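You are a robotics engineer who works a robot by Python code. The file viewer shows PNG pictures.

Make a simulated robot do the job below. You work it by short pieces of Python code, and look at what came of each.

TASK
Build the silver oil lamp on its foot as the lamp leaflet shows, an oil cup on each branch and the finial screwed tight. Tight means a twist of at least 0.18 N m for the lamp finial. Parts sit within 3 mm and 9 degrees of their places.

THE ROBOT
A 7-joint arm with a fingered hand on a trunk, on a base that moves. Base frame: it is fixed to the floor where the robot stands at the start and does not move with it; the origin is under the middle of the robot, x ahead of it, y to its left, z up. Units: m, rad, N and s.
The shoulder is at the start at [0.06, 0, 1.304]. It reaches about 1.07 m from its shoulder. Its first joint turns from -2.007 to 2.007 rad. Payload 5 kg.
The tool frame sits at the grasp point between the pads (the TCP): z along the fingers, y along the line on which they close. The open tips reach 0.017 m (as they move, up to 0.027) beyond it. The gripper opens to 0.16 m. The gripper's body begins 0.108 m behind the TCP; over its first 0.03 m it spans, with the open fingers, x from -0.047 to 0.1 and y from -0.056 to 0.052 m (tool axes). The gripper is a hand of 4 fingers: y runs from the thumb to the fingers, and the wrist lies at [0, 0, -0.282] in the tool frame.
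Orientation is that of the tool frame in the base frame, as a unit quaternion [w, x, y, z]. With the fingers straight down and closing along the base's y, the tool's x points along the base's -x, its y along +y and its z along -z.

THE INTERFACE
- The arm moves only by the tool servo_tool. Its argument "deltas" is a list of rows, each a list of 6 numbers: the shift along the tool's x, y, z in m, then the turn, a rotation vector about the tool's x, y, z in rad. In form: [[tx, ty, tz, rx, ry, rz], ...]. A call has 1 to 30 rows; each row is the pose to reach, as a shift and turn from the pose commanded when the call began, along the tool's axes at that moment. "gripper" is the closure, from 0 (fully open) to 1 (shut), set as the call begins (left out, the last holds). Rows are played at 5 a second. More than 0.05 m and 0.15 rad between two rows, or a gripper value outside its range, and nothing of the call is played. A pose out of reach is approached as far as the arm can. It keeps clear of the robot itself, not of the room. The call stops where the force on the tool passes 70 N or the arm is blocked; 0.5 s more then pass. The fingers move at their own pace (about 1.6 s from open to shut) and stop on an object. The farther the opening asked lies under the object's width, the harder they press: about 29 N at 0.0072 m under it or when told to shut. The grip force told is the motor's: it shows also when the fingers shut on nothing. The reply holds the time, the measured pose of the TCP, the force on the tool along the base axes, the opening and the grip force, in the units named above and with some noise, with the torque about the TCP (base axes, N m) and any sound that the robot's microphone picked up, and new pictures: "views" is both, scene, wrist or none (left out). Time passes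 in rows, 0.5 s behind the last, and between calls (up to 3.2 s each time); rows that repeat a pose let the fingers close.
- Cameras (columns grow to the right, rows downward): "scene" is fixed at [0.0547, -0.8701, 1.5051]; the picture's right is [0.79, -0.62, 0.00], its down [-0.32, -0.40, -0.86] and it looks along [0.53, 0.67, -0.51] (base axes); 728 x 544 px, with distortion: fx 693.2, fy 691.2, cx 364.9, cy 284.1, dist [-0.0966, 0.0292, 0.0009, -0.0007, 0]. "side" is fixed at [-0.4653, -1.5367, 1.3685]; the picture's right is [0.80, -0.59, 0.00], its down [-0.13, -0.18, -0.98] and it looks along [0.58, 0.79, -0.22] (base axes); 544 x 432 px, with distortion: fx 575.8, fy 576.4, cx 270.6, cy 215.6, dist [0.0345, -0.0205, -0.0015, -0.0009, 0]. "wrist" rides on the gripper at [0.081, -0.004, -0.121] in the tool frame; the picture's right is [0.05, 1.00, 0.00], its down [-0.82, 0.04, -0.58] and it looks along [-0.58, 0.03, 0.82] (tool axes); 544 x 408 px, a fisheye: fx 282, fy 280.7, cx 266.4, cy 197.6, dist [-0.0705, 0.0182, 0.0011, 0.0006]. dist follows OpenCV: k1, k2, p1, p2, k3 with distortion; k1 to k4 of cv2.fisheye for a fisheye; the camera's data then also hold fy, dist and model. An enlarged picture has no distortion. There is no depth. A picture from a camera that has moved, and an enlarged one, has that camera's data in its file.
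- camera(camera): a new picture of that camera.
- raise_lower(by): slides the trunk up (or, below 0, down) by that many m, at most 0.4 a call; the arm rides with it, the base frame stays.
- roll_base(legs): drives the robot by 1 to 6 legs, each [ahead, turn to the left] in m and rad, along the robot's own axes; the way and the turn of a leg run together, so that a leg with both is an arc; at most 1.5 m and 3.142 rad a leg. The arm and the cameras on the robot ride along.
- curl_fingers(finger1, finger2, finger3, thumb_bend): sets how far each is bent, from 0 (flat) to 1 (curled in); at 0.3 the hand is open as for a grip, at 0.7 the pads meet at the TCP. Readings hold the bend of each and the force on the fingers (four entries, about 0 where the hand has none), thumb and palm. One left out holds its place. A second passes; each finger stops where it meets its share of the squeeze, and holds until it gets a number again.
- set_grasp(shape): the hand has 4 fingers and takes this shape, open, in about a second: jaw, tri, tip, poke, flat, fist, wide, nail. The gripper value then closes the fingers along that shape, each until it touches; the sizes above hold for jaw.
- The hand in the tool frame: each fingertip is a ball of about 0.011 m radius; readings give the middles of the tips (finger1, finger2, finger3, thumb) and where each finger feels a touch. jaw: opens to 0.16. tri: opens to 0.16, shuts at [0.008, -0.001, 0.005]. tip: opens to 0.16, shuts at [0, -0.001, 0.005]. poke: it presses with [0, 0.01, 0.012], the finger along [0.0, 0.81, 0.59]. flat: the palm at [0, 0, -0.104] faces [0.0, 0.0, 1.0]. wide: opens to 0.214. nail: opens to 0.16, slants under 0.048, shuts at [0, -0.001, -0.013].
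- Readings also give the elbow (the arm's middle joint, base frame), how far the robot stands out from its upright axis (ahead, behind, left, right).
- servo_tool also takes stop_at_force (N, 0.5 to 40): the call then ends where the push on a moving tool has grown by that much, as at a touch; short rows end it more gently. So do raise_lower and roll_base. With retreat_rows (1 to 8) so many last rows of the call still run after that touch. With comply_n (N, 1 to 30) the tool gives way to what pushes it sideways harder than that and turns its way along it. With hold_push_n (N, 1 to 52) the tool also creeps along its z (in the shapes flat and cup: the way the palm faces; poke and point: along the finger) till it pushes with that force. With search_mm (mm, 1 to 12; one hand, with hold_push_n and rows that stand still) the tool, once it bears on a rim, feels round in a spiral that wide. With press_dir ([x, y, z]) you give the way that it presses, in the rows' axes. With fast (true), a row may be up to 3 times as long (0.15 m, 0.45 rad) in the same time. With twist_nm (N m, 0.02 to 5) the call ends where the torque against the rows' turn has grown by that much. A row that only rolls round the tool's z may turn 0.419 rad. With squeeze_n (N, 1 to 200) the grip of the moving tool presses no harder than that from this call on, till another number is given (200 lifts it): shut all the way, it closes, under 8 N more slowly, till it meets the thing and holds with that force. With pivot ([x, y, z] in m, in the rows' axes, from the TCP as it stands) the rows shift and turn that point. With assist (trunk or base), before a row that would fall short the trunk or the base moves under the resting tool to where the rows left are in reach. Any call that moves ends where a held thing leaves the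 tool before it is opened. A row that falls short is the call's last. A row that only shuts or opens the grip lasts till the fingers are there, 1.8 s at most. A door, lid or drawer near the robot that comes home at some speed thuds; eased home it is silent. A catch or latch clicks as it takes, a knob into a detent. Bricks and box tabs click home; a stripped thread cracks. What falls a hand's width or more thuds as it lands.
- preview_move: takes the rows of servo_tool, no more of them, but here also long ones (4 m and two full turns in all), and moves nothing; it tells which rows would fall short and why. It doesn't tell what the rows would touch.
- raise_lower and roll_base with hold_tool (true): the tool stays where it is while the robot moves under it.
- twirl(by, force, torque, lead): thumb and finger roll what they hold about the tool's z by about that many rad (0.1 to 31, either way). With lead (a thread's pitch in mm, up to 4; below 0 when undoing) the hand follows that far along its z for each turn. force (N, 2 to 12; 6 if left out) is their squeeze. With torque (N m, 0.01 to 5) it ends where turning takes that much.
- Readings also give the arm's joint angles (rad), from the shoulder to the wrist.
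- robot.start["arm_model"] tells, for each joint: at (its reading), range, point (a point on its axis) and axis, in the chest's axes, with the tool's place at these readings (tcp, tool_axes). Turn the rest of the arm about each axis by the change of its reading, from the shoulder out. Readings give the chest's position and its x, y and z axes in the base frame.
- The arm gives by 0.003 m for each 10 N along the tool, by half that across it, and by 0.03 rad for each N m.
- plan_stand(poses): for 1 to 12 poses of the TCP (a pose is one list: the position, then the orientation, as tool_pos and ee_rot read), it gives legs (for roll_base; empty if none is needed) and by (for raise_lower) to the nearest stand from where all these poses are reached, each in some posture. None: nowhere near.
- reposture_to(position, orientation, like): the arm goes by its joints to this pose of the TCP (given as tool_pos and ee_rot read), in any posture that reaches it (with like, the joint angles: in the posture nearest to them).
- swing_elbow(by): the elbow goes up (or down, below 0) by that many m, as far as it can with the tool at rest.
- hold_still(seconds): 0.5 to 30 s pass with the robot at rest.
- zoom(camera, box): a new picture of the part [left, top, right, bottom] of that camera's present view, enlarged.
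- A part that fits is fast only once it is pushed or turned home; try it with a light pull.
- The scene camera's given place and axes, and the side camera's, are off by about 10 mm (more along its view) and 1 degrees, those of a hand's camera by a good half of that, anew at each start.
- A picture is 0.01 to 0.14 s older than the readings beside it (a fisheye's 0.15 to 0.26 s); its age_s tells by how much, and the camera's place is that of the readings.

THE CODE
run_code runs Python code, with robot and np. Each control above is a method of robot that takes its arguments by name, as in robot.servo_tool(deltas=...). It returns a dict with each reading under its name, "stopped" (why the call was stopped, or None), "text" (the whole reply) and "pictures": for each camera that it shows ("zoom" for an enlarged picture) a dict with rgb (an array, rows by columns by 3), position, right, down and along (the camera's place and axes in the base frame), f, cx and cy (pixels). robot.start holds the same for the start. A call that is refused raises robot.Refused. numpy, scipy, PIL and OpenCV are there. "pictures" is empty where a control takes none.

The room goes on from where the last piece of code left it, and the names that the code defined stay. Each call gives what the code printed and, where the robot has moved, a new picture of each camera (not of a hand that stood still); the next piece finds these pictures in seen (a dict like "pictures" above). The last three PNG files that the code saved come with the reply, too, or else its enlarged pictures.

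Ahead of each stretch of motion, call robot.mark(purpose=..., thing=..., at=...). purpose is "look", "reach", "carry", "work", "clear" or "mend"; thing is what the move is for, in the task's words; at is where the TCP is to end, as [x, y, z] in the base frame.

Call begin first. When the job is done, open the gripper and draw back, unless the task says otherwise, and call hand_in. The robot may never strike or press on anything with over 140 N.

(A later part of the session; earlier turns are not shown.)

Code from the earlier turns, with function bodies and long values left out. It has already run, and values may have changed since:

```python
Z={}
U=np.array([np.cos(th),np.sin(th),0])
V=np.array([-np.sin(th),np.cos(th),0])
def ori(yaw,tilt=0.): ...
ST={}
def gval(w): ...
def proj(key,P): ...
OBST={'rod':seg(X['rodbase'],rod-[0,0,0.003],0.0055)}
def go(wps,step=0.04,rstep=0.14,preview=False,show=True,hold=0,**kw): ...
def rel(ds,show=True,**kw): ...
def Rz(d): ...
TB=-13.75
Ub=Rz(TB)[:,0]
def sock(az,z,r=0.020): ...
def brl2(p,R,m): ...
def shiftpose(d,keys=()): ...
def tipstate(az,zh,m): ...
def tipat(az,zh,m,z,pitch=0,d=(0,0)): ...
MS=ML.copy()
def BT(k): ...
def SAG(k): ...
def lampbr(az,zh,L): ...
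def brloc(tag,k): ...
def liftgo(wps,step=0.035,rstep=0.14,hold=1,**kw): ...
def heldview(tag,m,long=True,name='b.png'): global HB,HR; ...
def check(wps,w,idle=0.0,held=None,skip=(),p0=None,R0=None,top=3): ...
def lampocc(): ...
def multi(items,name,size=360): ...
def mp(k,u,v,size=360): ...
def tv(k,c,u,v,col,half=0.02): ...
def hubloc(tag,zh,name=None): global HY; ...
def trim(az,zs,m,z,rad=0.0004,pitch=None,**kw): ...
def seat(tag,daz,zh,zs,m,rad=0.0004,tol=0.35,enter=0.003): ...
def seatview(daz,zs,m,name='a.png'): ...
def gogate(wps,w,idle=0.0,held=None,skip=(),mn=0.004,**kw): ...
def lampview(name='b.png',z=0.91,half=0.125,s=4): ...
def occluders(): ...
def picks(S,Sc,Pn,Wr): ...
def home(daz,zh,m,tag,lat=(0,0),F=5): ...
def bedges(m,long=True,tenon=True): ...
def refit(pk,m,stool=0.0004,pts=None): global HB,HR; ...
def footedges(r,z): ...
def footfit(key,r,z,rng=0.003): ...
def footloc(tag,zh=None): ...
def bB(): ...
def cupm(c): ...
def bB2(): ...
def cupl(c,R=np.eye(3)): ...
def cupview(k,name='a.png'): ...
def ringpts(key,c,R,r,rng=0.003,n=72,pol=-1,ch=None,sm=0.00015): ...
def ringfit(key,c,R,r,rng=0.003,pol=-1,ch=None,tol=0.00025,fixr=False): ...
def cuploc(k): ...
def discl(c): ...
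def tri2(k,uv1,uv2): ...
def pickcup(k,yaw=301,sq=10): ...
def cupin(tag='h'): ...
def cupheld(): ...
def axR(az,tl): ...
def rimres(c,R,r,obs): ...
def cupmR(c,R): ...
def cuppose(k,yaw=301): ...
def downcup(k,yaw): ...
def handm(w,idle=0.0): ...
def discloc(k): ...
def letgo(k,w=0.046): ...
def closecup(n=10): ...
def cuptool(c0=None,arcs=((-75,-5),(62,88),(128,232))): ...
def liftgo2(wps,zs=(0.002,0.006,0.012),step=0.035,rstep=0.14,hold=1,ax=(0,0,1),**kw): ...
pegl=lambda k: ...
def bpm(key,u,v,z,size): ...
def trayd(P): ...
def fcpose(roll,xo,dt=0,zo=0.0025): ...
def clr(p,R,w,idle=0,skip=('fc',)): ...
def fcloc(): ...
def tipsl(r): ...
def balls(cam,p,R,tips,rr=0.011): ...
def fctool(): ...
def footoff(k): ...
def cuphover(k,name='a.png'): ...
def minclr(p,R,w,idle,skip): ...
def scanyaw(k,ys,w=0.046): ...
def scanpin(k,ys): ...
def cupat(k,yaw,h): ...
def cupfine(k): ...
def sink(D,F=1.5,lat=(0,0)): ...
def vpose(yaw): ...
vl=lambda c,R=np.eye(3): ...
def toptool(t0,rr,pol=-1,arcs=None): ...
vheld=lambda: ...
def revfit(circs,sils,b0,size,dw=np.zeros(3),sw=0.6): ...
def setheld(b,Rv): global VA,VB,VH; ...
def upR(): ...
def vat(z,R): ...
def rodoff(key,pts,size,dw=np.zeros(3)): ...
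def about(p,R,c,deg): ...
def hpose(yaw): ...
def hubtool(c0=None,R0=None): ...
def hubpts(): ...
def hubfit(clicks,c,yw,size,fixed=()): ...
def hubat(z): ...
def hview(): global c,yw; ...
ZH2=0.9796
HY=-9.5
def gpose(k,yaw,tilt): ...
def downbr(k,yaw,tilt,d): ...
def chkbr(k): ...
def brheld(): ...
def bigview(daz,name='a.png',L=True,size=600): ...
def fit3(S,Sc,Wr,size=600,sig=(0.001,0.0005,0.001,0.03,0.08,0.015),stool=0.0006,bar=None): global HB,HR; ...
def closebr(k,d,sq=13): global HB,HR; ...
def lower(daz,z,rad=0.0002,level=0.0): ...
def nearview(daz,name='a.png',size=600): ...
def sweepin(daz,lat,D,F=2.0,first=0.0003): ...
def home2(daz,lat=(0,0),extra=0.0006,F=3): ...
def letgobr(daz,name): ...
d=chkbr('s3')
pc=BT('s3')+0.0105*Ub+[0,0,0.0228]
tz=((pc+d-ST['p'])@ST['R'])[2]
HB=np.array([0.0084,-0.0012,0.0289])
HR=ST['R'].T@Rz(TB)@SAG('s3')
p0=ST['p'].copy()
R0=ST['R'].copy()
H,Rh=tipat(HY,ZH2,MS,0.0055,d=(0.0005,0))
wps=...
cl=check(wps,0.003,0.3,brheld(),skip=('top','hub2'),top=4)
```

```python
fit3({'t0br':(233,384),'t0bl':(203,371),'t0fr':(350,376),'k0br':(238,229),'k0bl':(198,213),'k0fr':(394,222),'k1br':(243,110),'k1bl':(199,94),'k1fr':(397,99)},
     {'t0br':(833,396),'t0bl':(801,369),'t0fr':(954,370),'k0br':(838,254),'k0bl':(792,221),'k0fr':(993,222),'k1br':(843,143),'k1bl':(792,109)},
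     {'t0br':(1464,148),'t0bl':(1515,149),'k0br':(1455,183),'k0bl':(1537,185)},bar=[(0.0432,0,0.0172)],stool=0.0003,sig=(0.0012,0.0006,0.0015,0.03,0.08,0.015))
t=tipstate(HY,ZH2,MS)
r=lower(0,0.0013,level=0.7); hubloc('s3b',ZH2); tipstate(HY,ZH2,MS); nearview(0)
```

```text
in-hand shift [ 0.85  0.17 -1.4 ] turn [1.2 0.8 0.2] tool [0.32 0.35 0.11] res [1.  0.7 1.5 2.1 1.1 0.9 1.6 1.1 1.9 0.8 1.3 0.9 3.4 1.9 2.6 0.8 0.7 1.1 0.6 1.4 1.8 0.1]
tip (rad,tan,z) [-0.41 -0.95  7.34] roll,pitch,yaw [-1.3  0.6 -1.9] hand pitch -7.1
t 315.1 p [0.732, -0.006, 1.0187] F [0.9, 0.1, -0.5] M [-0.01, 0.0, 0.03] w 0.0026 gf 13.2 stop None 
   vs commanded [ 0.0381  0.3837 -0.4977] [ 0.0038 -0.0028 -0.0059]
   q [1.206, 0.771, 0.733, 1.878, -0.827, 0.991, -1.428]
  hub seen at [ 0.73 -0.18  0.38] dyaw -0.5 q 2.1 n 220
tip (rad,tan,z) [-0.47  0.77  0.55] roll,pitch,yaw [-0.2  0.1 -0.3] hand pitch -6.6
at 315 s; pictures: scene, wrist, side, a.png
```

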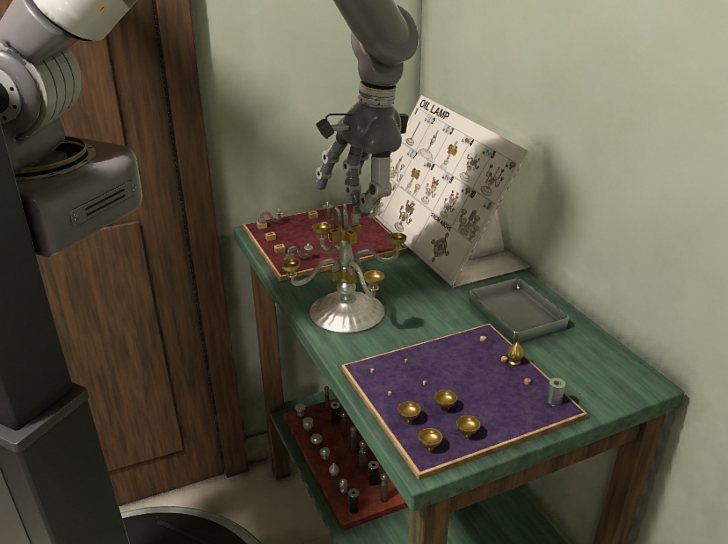

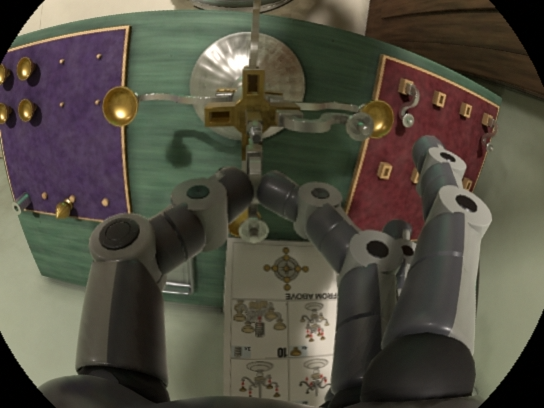

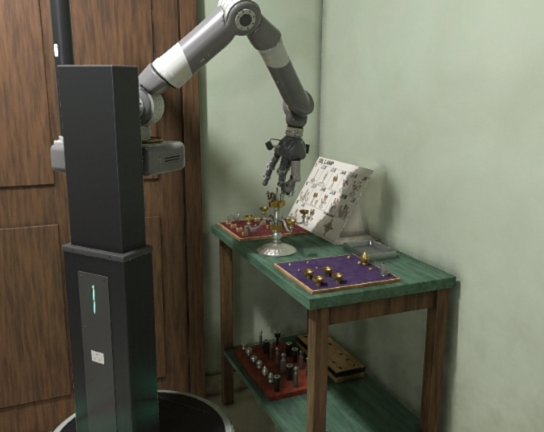

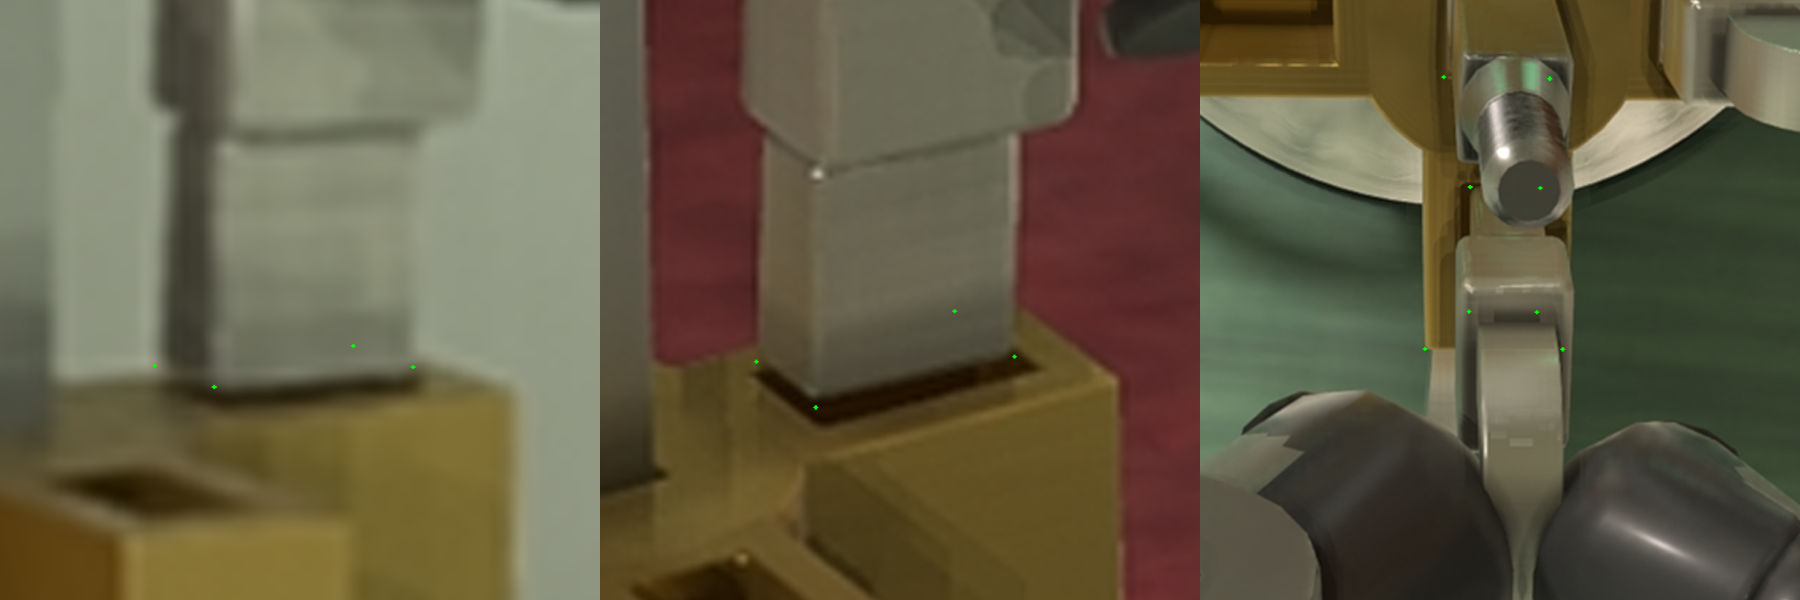

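```python
r=sweepin(0,(0.35,-0.55),0.0042); hubloc('s3c',ZH2); t=tipstate(HY,ZH2,MS); nearview(0,size=420)
```

```text
t 316.6 p [0.7335, -0.0059, 1.0174] F [0.6, 0.0, -1.0] M [0.01, -0.03, -0.03] w 0.0026 gf 12.9 stop None 
   vs commanded [1.3922 0.2939 2.6048] [ 0.0007 -0.0004  0.0002]
  hub seen at [-0.01  0.34 -0.12] dyaw 0.3 q 2.1 n 218
tip (rad,tan,z) [ 0.65 -0.02 -2.24] roll,pitch,yaw [-0.1  0.  -0.7] hand pitch -6.5
at 317 s; pictures: scene, wrist, side, a.png
```

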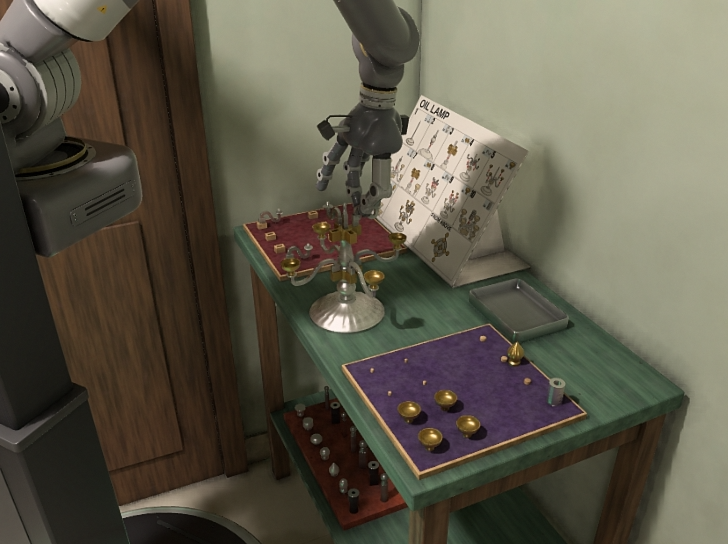

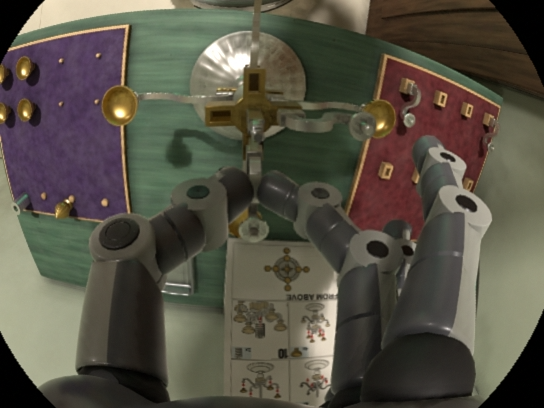

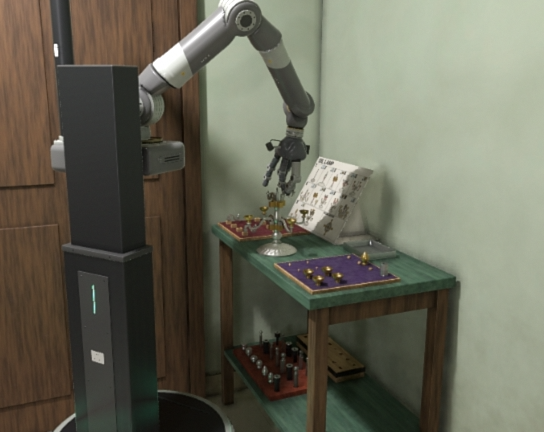

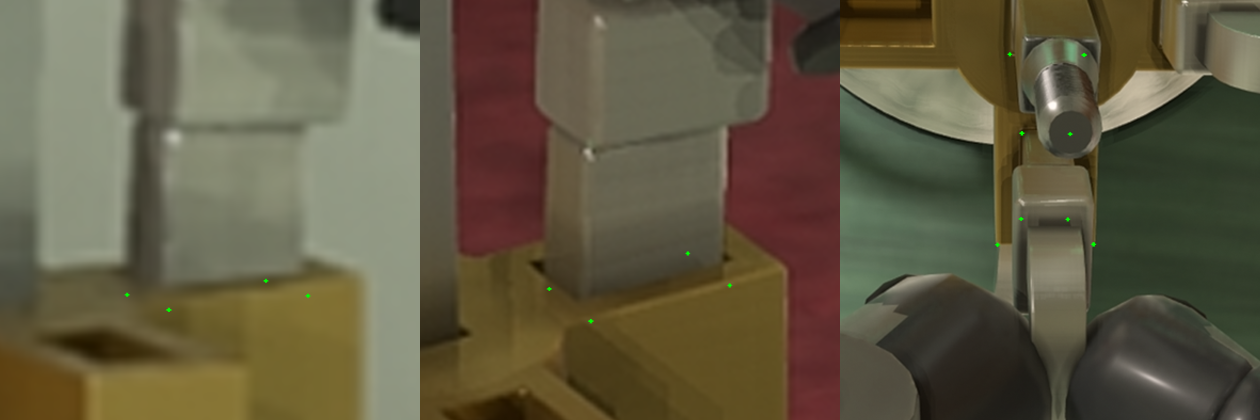

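```python
r=home2(0,lat=(-0.6,0.0),extra=0.0003)
```

```text
tip (rad,tan,z) [ 0.65 -0.02 -2.24] roll,pitch,yaw [-0.1  0.  -0.7] hand pitch -6.5
t 318.9 p [0.7321, -0.0053, 1.0057] F [0.2, 0.1, 1.2] M [-0.02, -0.01, 0.01] w 0.0026 gf 12.9 stop stopped in row 7: the force on the tool changed by as much as was asked; the commanded pose now lies on the row's line, as far along as the tool got 
tip (rad,tan,z) [  0.61   0.4  -13.06] roll,pitch,yaw [-0.1  0.1 -0.7] hand pitch -6.5
at 319 s; pictures: scene, wrist, side, a.png
```

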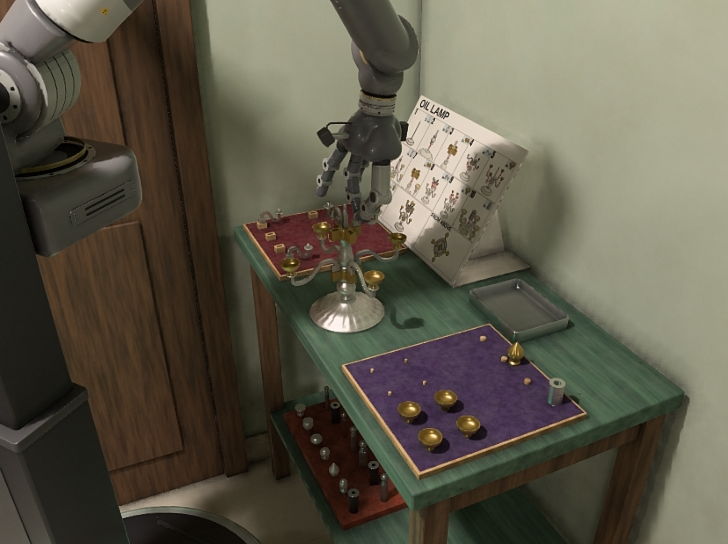

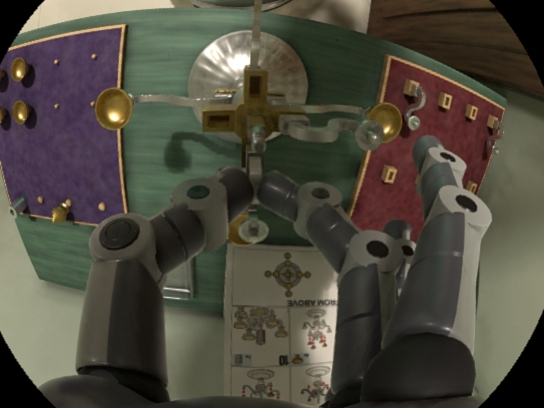

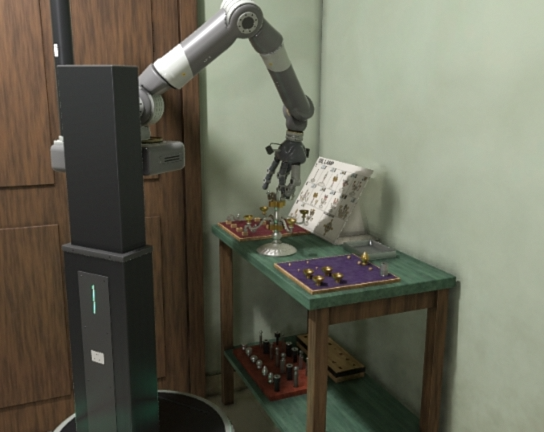

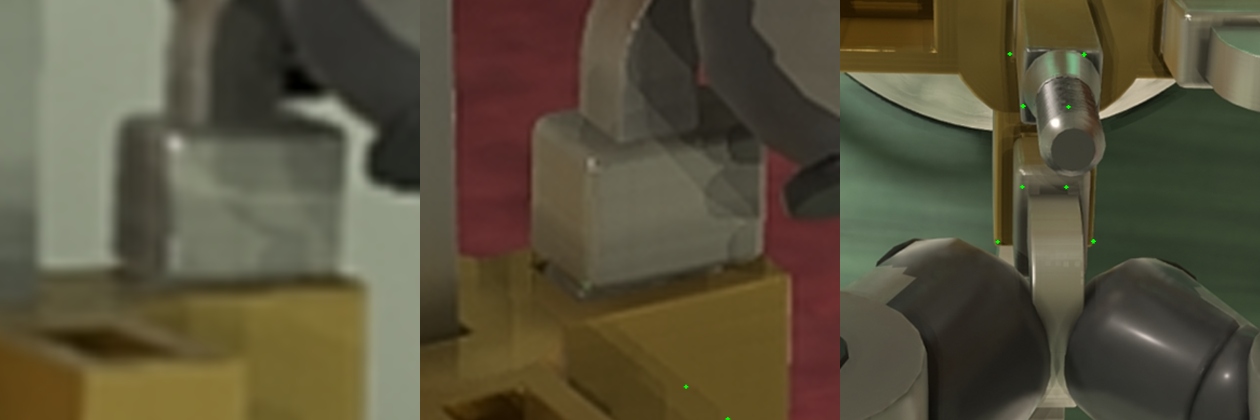

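```python
r=letgobr(0,'SA')
for tl in (-8,0,6):
    G,Rg=gpose('s1',360+TB,tl); print(tl,[minclr(G+[0,0,h],Rg,*x,('s1',)) for h,x in ((0,(0.022,0)),(0.03,(0.026,0)),(0.06,(0.026,0)),(0.08,(0.026,0)),(0,(0.004,0.3)))])
G,Rg=gpose('s1',360+TB,-8); p0=ST['p'].copy(); R0=ST['R'].copy()
wps=[(p0+[0.002,0,0.03],R0),(p0+[0.008,0.03,0.055],R0),(np.array([0.735,0.15,1.04]),Rg),(G+V*0.025+[0,0,0.11],Rg),(G+V*0.012+[0,0,0.055],Rg),(G+[0,0,0.026],Rg)]
check(wps,0.026,0,top=4)
```

```text
t 320.4 p [0.7321, -0.0053, 1.0053] F [0.0, 0.17, 0.65] M [0.01, 0.02, 0.03] w 0.0258 gf 0.2 stop None 
   vs commanded [-0.0489 -0.0313 -0.3988] [ 0.0001 -0.      0.    ]
-8 [(np.float64(0.01373112147972319), 'KB'), (np.float64(0.004481039570497654), 'KB'), (np.float64(0.014456484814770583), 'KB'), (np.float64(0.024718274892815403), 'KB'), (np.float64(0.015622478405535531), 'KB')]
0 [(np.float64(0.017396236045451256), 'KB'), (np.float64(0.008304876656000958), 'KB'), (np.float64(0.017715209778241356), 'KB'), (np.float64(0.02616476532413422), 'KB'), (np.float64(0.019129127549141714), 'KB')]
6 [(np.float64(0.020932434095221667), 'LB'), (np.float64(0.01179824154929518), 'KB'), (np.float64(0.020074109162410737), 'KB'), (np.float64(0.027255906072536154), 'KB'), (np.float64(0.02327751067213152), 'KB')]
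  check: KB 5mm @0.98 [ 0.   -0.06 -0.05]; SA 8mm @0.00 [ 0.    -0.024  0.004]; LB 14mm @0.98 [ 0.   -0.06 -0.05]; SB 18mm @0.00 [0.    0.024 0.005]
at 320 s; pictures: scene, wrist, side, b.png
```

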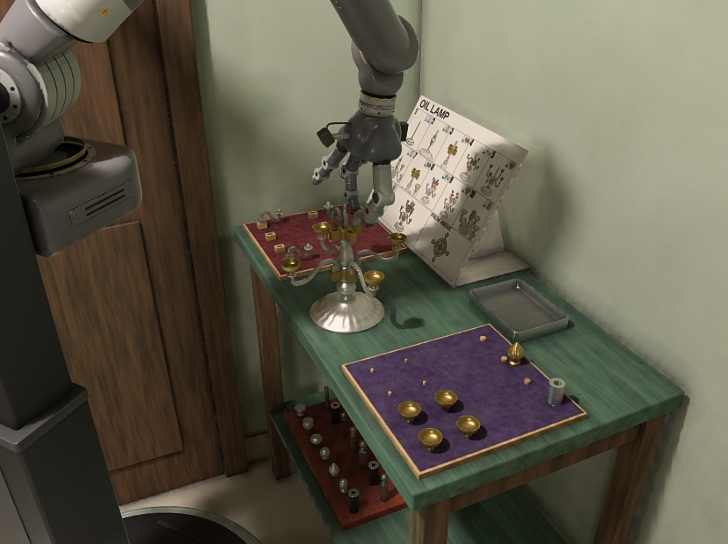

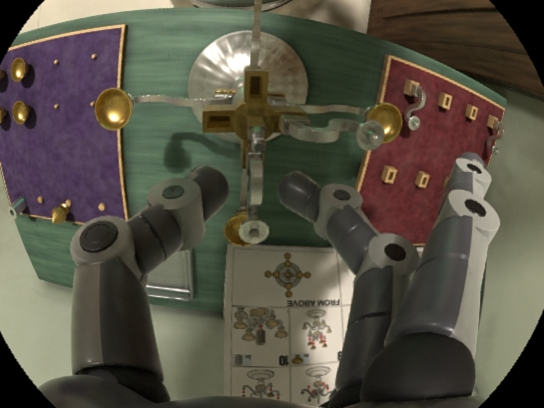

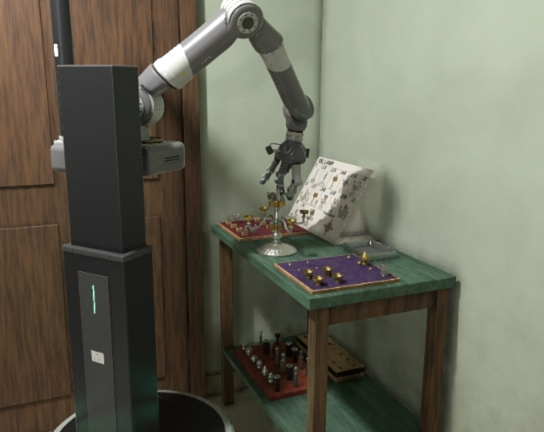

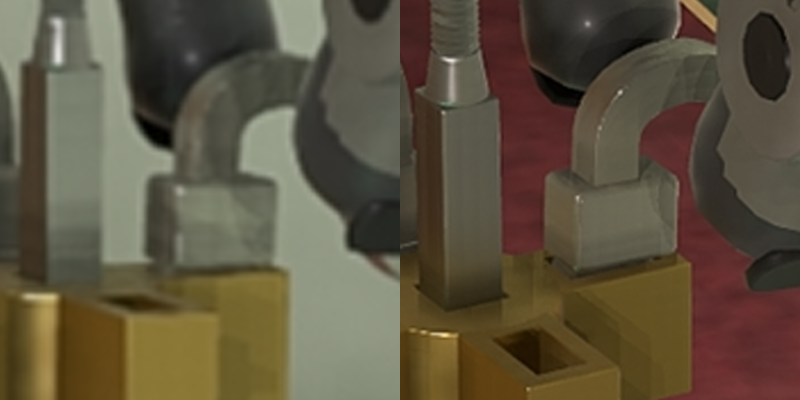

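```python
G,Rg=gpose('s1',360+TB,6)
wps=[(p0+[0.002,0,0.03],R0),(p0+[0.008,0.03,0.055],R0),(np.array([0.73,0.15,1.04]),ori(347,0)),(G+V*0.025-U*0.006+[0,0,0.11],Rg),(G+V*0.012-U*0.008+[0,0,0.055],Rg),(G-U*0.006+V*0.002+[0,0,0.025],Rg)]
robot.mark(purpose='reach',thing='short branch',at=[float(a) for a in G])
r=gogate(wps,0.026,0,hold=1)
d,dy=brloc('s1','s1')
def downbr(k,yaw,tilt,d,dz=-0.0008):
    G,Rg=gpose(k,yaw,tilt); shiftpose(d); G=G+[0,0,dz]
    r=go([(G+[0,0,0.010],Rg),(G,Rg)],step=0.009,gripper=gval(0.022),squeeze_n=13)
    return chkbr(k)
if np.abs(d).max()<0.0029: d=downbr('s1',360+TB,6,d)
```

```text
check: SA 8mm @0.00 [ 0.    -0.024  0.004]; s1 17mm @0.99 [ 0.    -0.024  0.004]; KB 18mm @0.99 [ 0.   -0.06 -0.05]
t 323.5 p [0.7113, 0.2078, 0.8806] F [0.1, -0.7, 0.2] M [0.0, 0.0, 0.01] w 0.0259 gf 0.1 stop None 
   vs commanded [-1.2034 -0.7804  1.509 ] [0.0005 0.0066 0.0023]
   q [0.438, 0.871, 0.321, 2.044, -1.129, 0.309, -0.19]
  branch seen at [ 0.83 -0.37  0.  ] dyaw 0.0 q 3.4 n 172
t 325.2 p [0.7189, 0.205, 0.8526] F [-0.2, 0.2, -0.1] M [0.01, -0.01, 0.02] w 0.0216 gf 0.2 stop None 
   vs commanded [ 0.705  -0.5997 -0.2366] [ 0.0014 -0.0044  0.    ]
   q [0.394, 0.935, 0.26, 2.004, -1.204, 0.25, -0.087]
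  branch seen at [ 1.19 -0.53  0.  ] dyaw -0.1 q 3.3 n 172
  pinch point in tool [-0.69 -1.39  4.09]
at 325 s; pictures: scene, wrist, side, a.png, b.png
```

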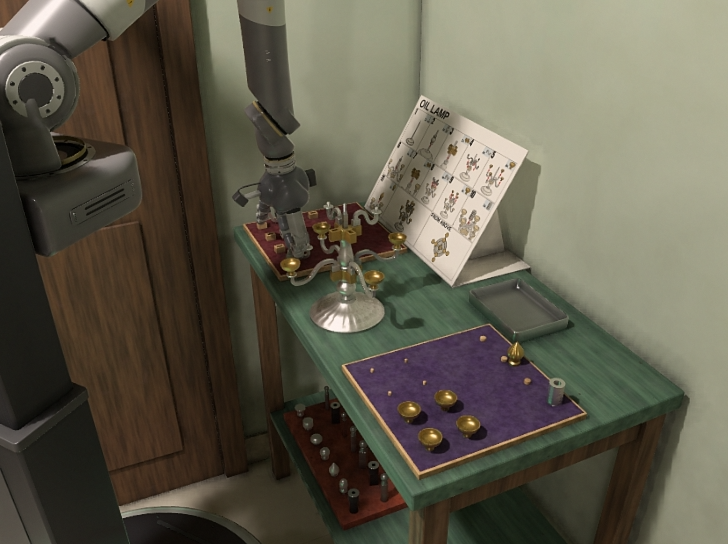

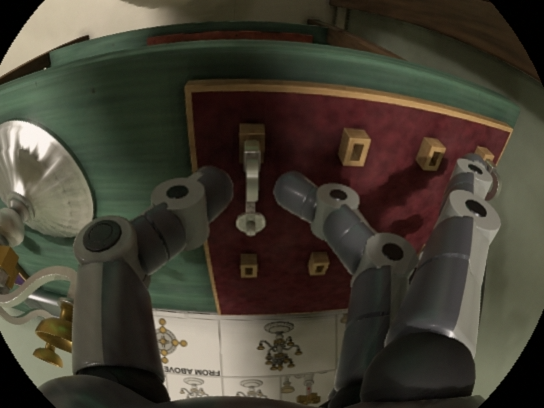

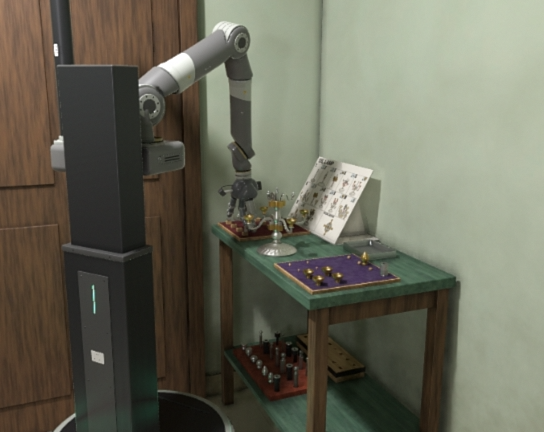

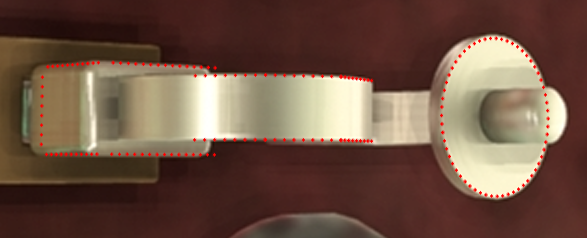

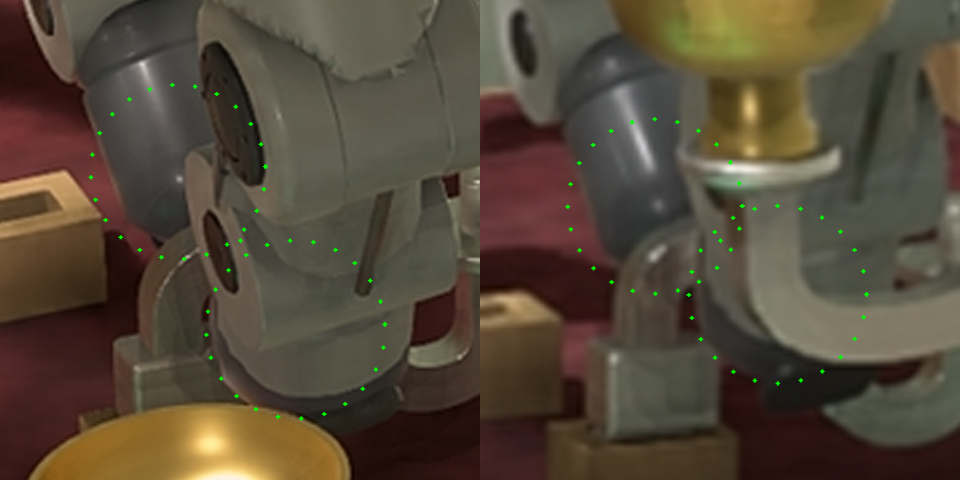

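```python
ok=closebr('s1',d); print(ok)
if ok:
    HB=HB+np.array([0.0006,0,-0.0008])
    OBST.pop('s1',None); p0=ST['p'].copy(); R0=ST['R'].copy()
    H,Rh=tipat(HY+270,ZH2,MS,0.0055,d=(0.0005,0))
    wps=[(p0+V*0.008-U*0.008+[0,0,0.05],R0),(np.array([0.69,0.19,1.0]),ori(335,6)),(np.array([0.645,0.07,1.07]),ori(305,6)),(np.array([0.655,-0.03,1.07]),ori(275,6)),(H+[-0.01,-0.008,0.028],Rh),(H+[0,-0.001,0.008],Rh),(H,Rh)]
    cl=check(wps,0.003,0.3,brheld(),skip=('top','hub2'),top=4)
    if cl>0.003:
        robot.mark(purpose='carry',thing='short branch',at=[float(a) for a in H-[0,0,0.018]])
        r=liftgo2(wps,zs=(0.003,0.008,0.014,0.02)); print(r['fingertips'],r['finger forces'])
        hubloc('s1',ZH2); tipstate(HY+270,ZH2,MS); bigview(270)
```

```text
t 326.5 p [0.7189, 0.2051, 0.8525] F [-0.41, -0.02, -0.04] M [-0.01, 0.03, 0.03] w 0.0024 gf 13.2 stop None 
   vs commanded [ 0.208  -0.0837 -0.1736] [-0.0001  0.      0.0001]
[0.0007 0.011  0.0057] [ 0.     -0.0132  0.0037] [0.1, 8.7, 0.0, 0.0, 8.7, 0.0] [None, [0.0003, 0.0029, 0.0053], None, [0.0, -0.0023, 0.0056]] HB [12.2163 -2.7574 25.5739]
True
  check: rod 6mm @0.99 [ 0.015 -0.002  0.019]; SA 16mm @0.99 [ 0.014 -0.003  0.033]; KB 21mm @0.04 [ 0.    -0.056 -0.05 ]; LB 23mm @0.00 [ 0.    -0.056 -0.05 ]
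t 331.2 p [0.6946, -0.0313, 1.0231] F [0.6, 0.4, -0.4] M [0.01, 0.02, 0.02] w 0.0024 gf 13.3 stop None 
   vs commanded [-1.7865  0.2769 -0.0961] [-0.007   0.0053  0.0003]
   q [0.829, 0.494, 0.283, 2.147, -0.7, 0.602, 0.311]
[[0.0297, 0.1071, -0.001], [0.0007, 0.011, 0.0057], [-0.0293, 0.1043, 0.0006], [0.0, -0.0132, 0.0037]] [0.0, 11.2, 0.0, 0.0, 11.2, 0.0]
  hub seen at [0.2  2.06 1.47] dyaw -0.6 q 2.5 n 129
tip (rad,tan,z) [ 2.85 -1.12  3.89] roll,pitch,yaw [-0.2 -0.4  0.6] hand pitch 7.4
at 331 s; pictures: scene, wrist, side, a.png
```

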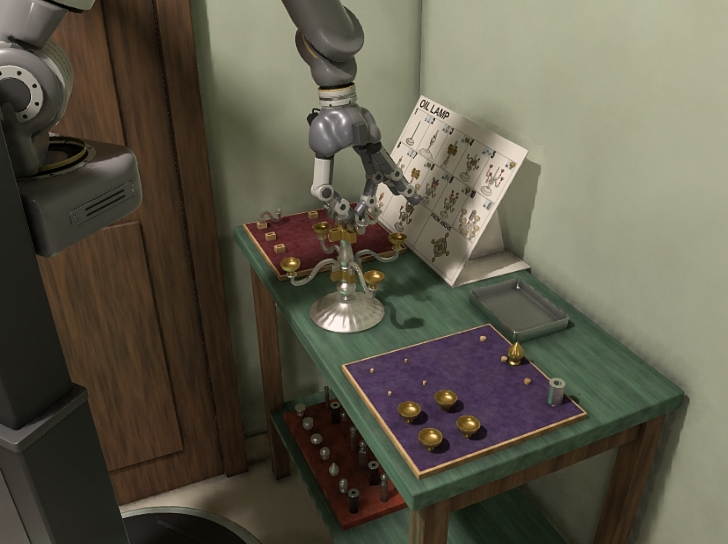

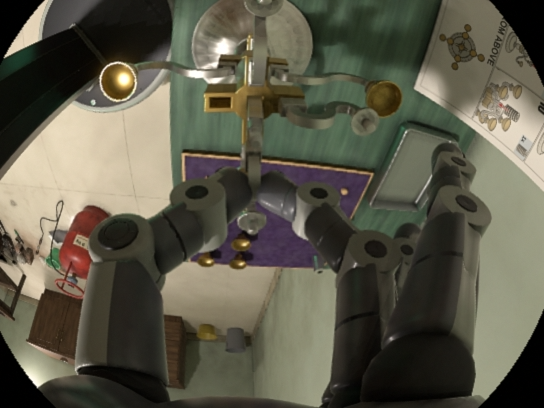

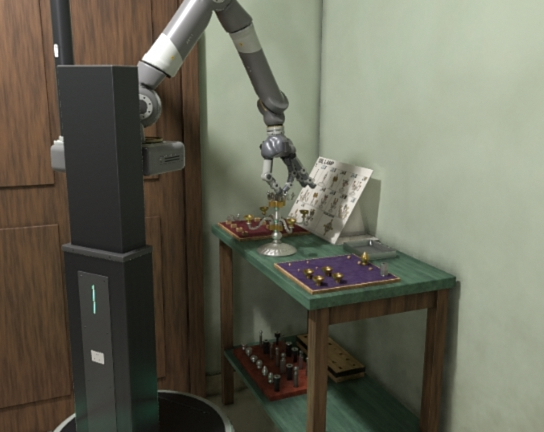

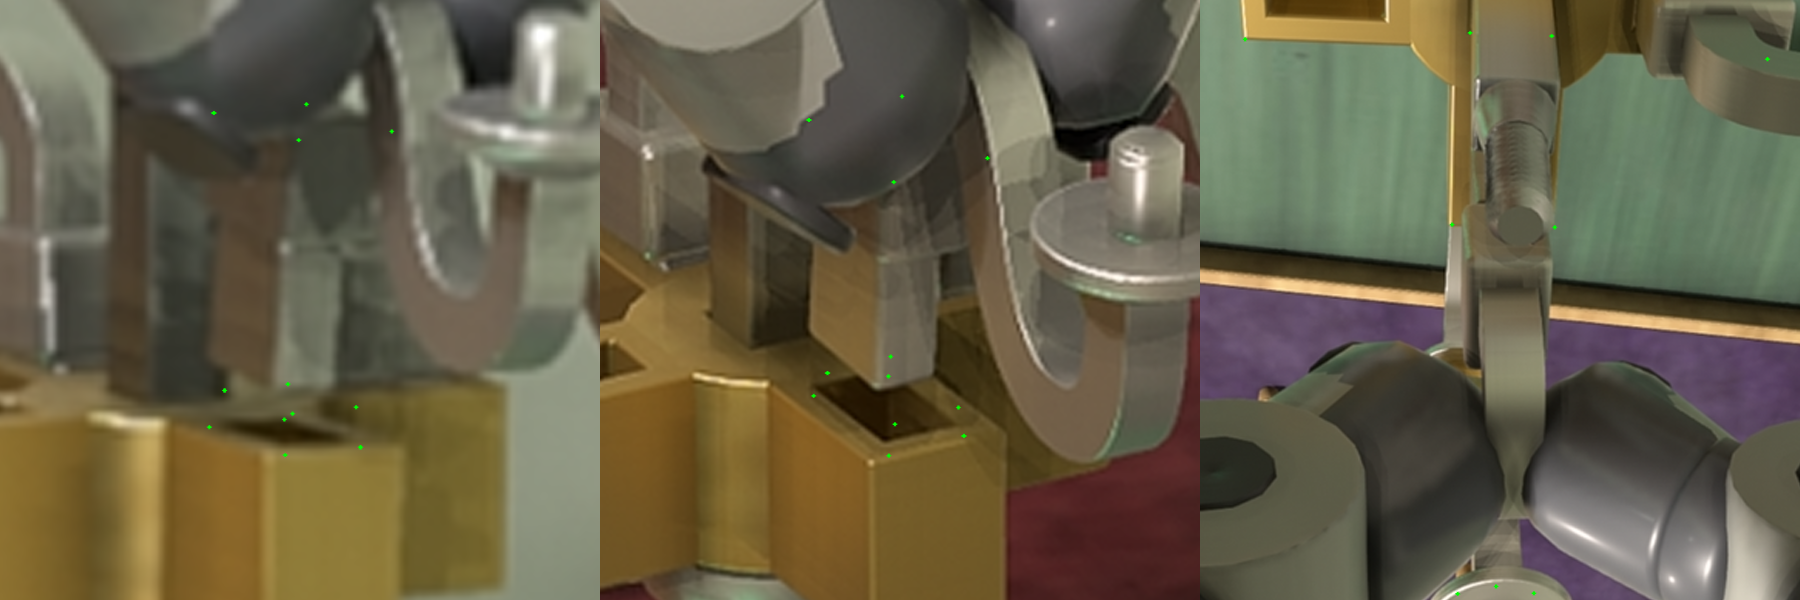

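```python
heldview('s1',MS,False)
fit3({'t0fr':(273,386),'t0br':(210,357),'t0fl':(332,383),'pin':(548,17)},
     {'t0fr':(876,389),'t0br':(809,333),'t0fl':(934,375),'t1fl':(938,255),'pin':(1148,139),'disc':(1136,231)},
     {},bar=[(0.0432,0,0.0172),(0.011,0,0.0262),(-0.0055,0,0.0005)],stool=0.0003,sig=(0.0015,0.0006,0.0015,0.03,0.08,0.015))
t=tipstate(HY+270,ZH2,MS); bigview(270)
for q,pt in (((822,392),(-0.00635,-0.0035)),((886,444),(0.00635,-0.0035)),((956,428),(0.00635,0.0035))):
    P=sock(HY+270,ZH2)+Rz(HY+270)@np.r_[pt,0]; print(proj('msc1',P)[0]@Z['msc1']['M'][:,:2].T+Z['msc1']['M'][:,2]+[600,0])
```

```text
in hand: shift [0.49 1.08 0.3 ] turn [1.4 0.6 0.4] score 2.11 tip in tool [15.19 -3.17 37.44]
in-hand shift [ 2.14  0.03 -1.85] turn [ 0.2  0.5 -0. ] tool [-0.07  0.09  0.02] res [0.1 1.2 0.5 0.5 0.5 1.5 0.4 5.4 2.1 1.5 0.2 0.5 0.6]
tip (rad,tan,z) [-0.67 -1.01  5.38] roll,pitch,yaw [-1.8  0.6  0. ] hand pitch 7.4
[822.5056 411.9729]
[895.9598 470.4041]
[969.052  451.1801]
at 331 s; pictures: b.png, a.png
```

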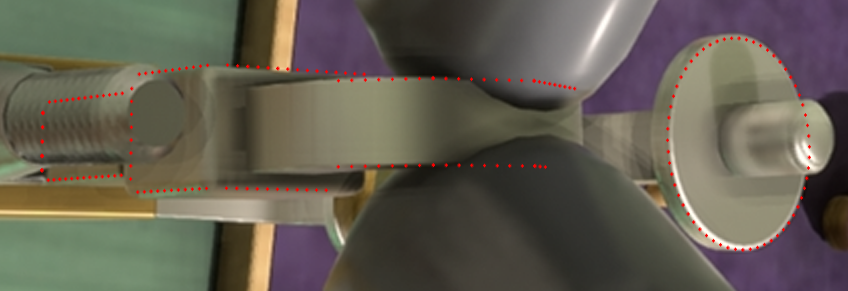

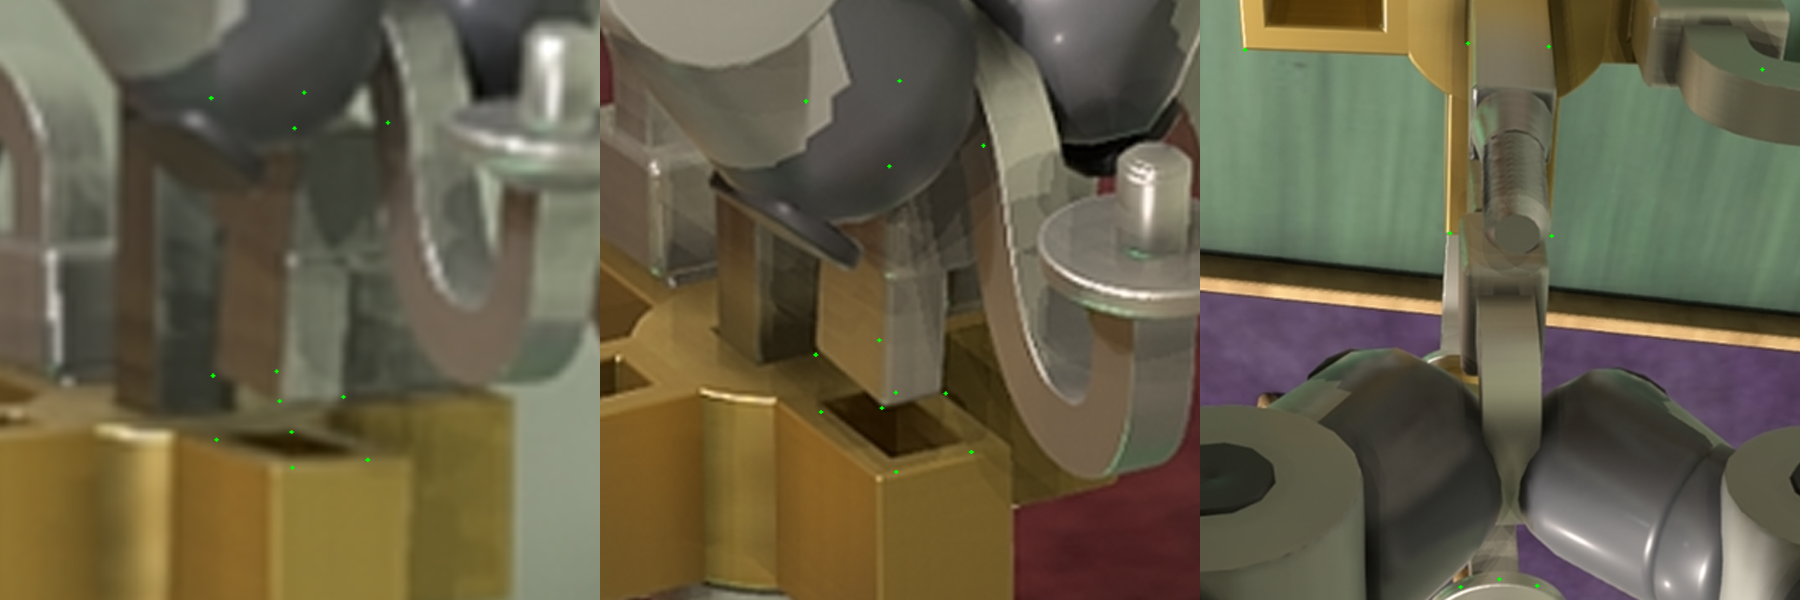

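```python
r=lower(270,0.0022,rad=0.0001,level=0.6); hubloc('s1b',ZH2); tipstate(HY+270,ZH2,MS); nearview(270)
```

```text
t 331.9 p [0.6975, -0.0304, 1.021] F [-0.3, -0.3, -0.9] M [0.01, 0.01, -0.02] w 0.0024 gf 12.8 stop None 
   q [0.815, 0.496, 0.265, 2.159, -0.71, 0.564, 0.346]
  hub seen at [0.93 2.54 0.18] dyaw -0.2 q 2.7 n 133
tip (rad,tan,z) [-0.81  0.87  3.26] roll,pitch,yaw [-0.6  0.6  0.2] hand pitch 7.4
at 332 s; pictures: scene, wrist, side, a.png
```

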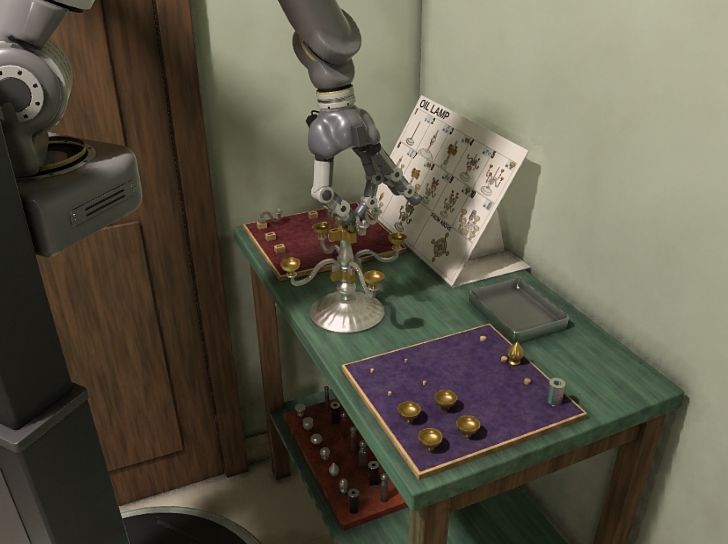

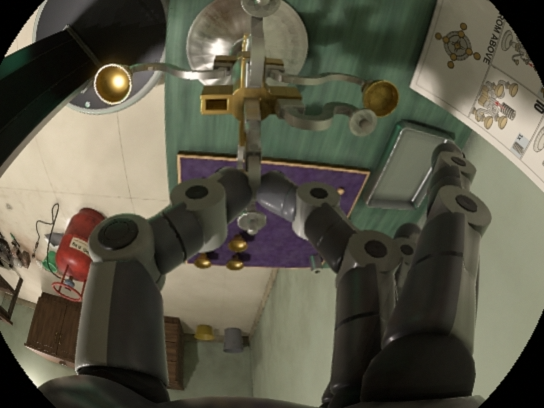

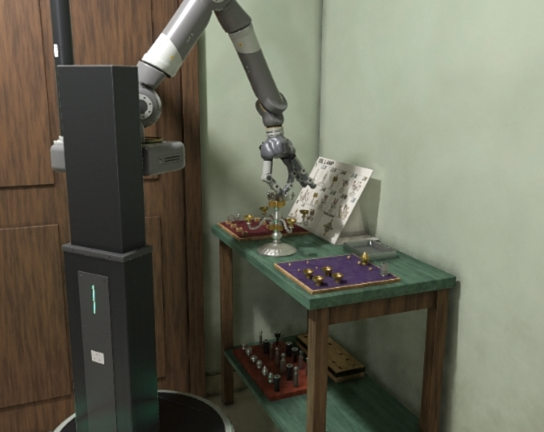

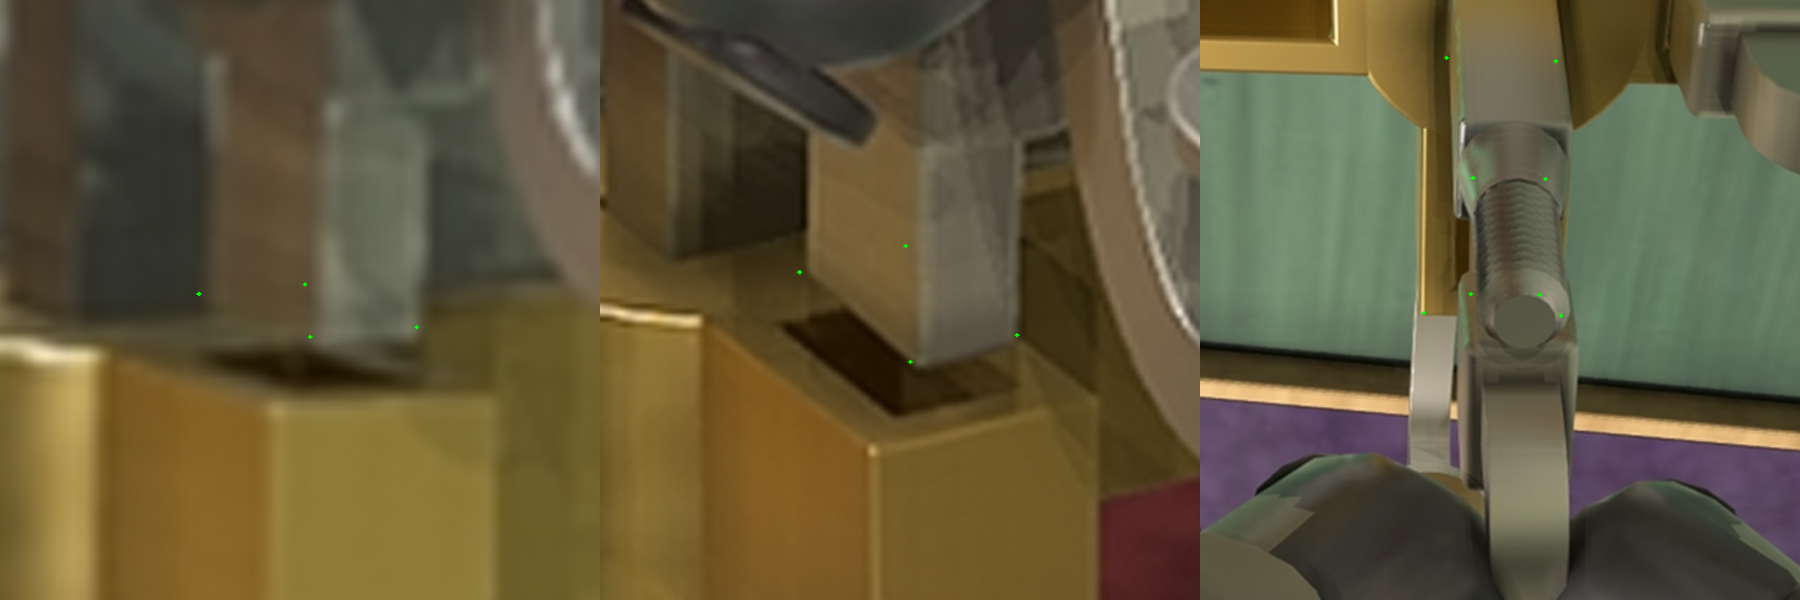

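```python
r=sweepin(270,(0.35,-0.85),0.0055); hubloc('s1c',ZH2); t=tipstate(HY+270,ZH2,MS); nearview(270,size=420)
```

```text
t 333.8 p [0.6948, -0.031, 1.0157] F [0.0, 0.3, -0.9] M [0.01, -0.01, -0.02] w 0.0024 gf 13.4 stop None 
   vs commanded [0.7509 2.0323 0.478 ] [ 0.     -0.0003  0.0006]
  hub seen at [0.23 0.52 0.46] dyaw -0.3 q 2.4 n 127
tip (rad,tan,z) [-0.94  0.11 -2.46] roll,pitch,yaw [-0.6  0.6  0.5] hand pitch 7.3
at 334 s; pictures: scene, wrist, side, a.png
```

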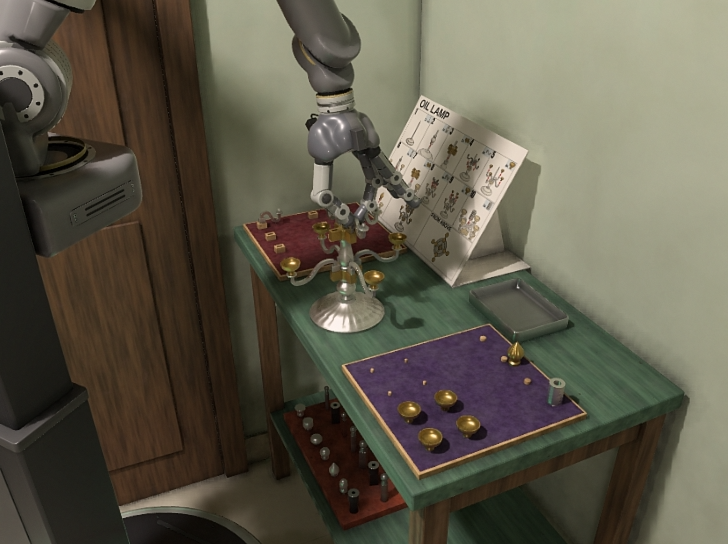

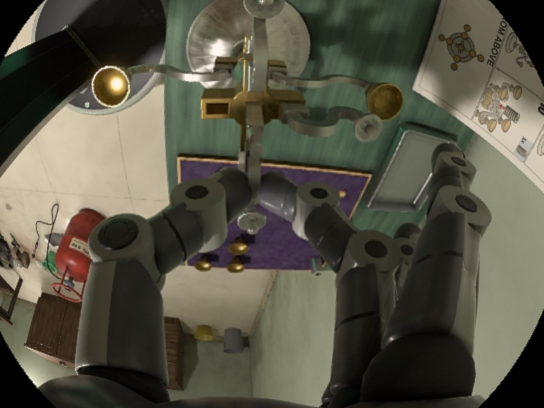

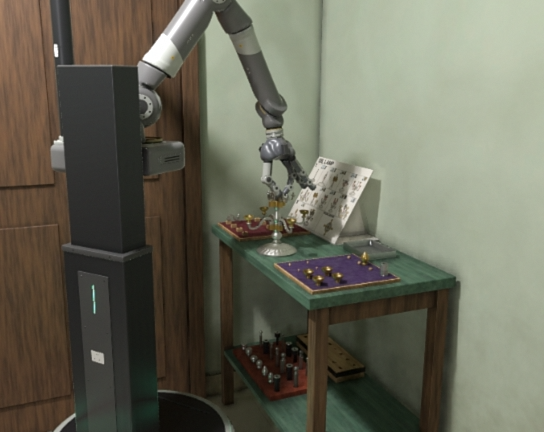

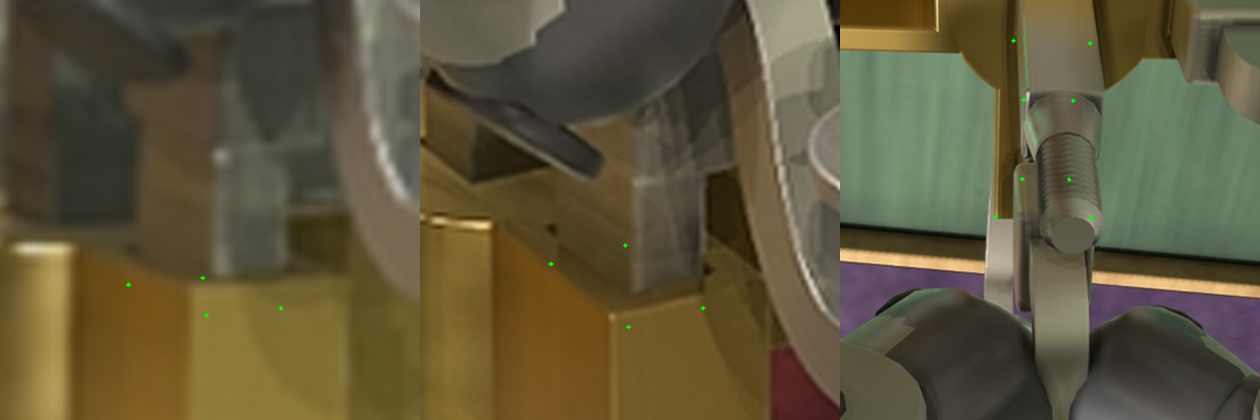

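```python
r=home2(270,lat=(0.0,0.0),extra=-0.0008)
```

```text
tip (rad,tan,z) [-0.94  0.11 -2.46] roll,pitch,yaw [-0.6  0.6  0.5] hand pitch 7.3
t 335.3 p [0.6954, -0.0321, 1.0059] F [-0.3, 1.0, 0.4] M [0.02, 0.02, -0.02] w 0.0023 gf 13.2 stop None 
   vs commanded [0.2152 1.2494 0.5814] [ 0.0006  0.0004 -0.0004]
tip (rad,tan,z) [ -1.59   0.11 -11.6 ] roll,pitch,yaw [-0.7  0.7  0.5] hand pitch 7.3
at 335 s; pictures: scene, wrist, side, a.png
```

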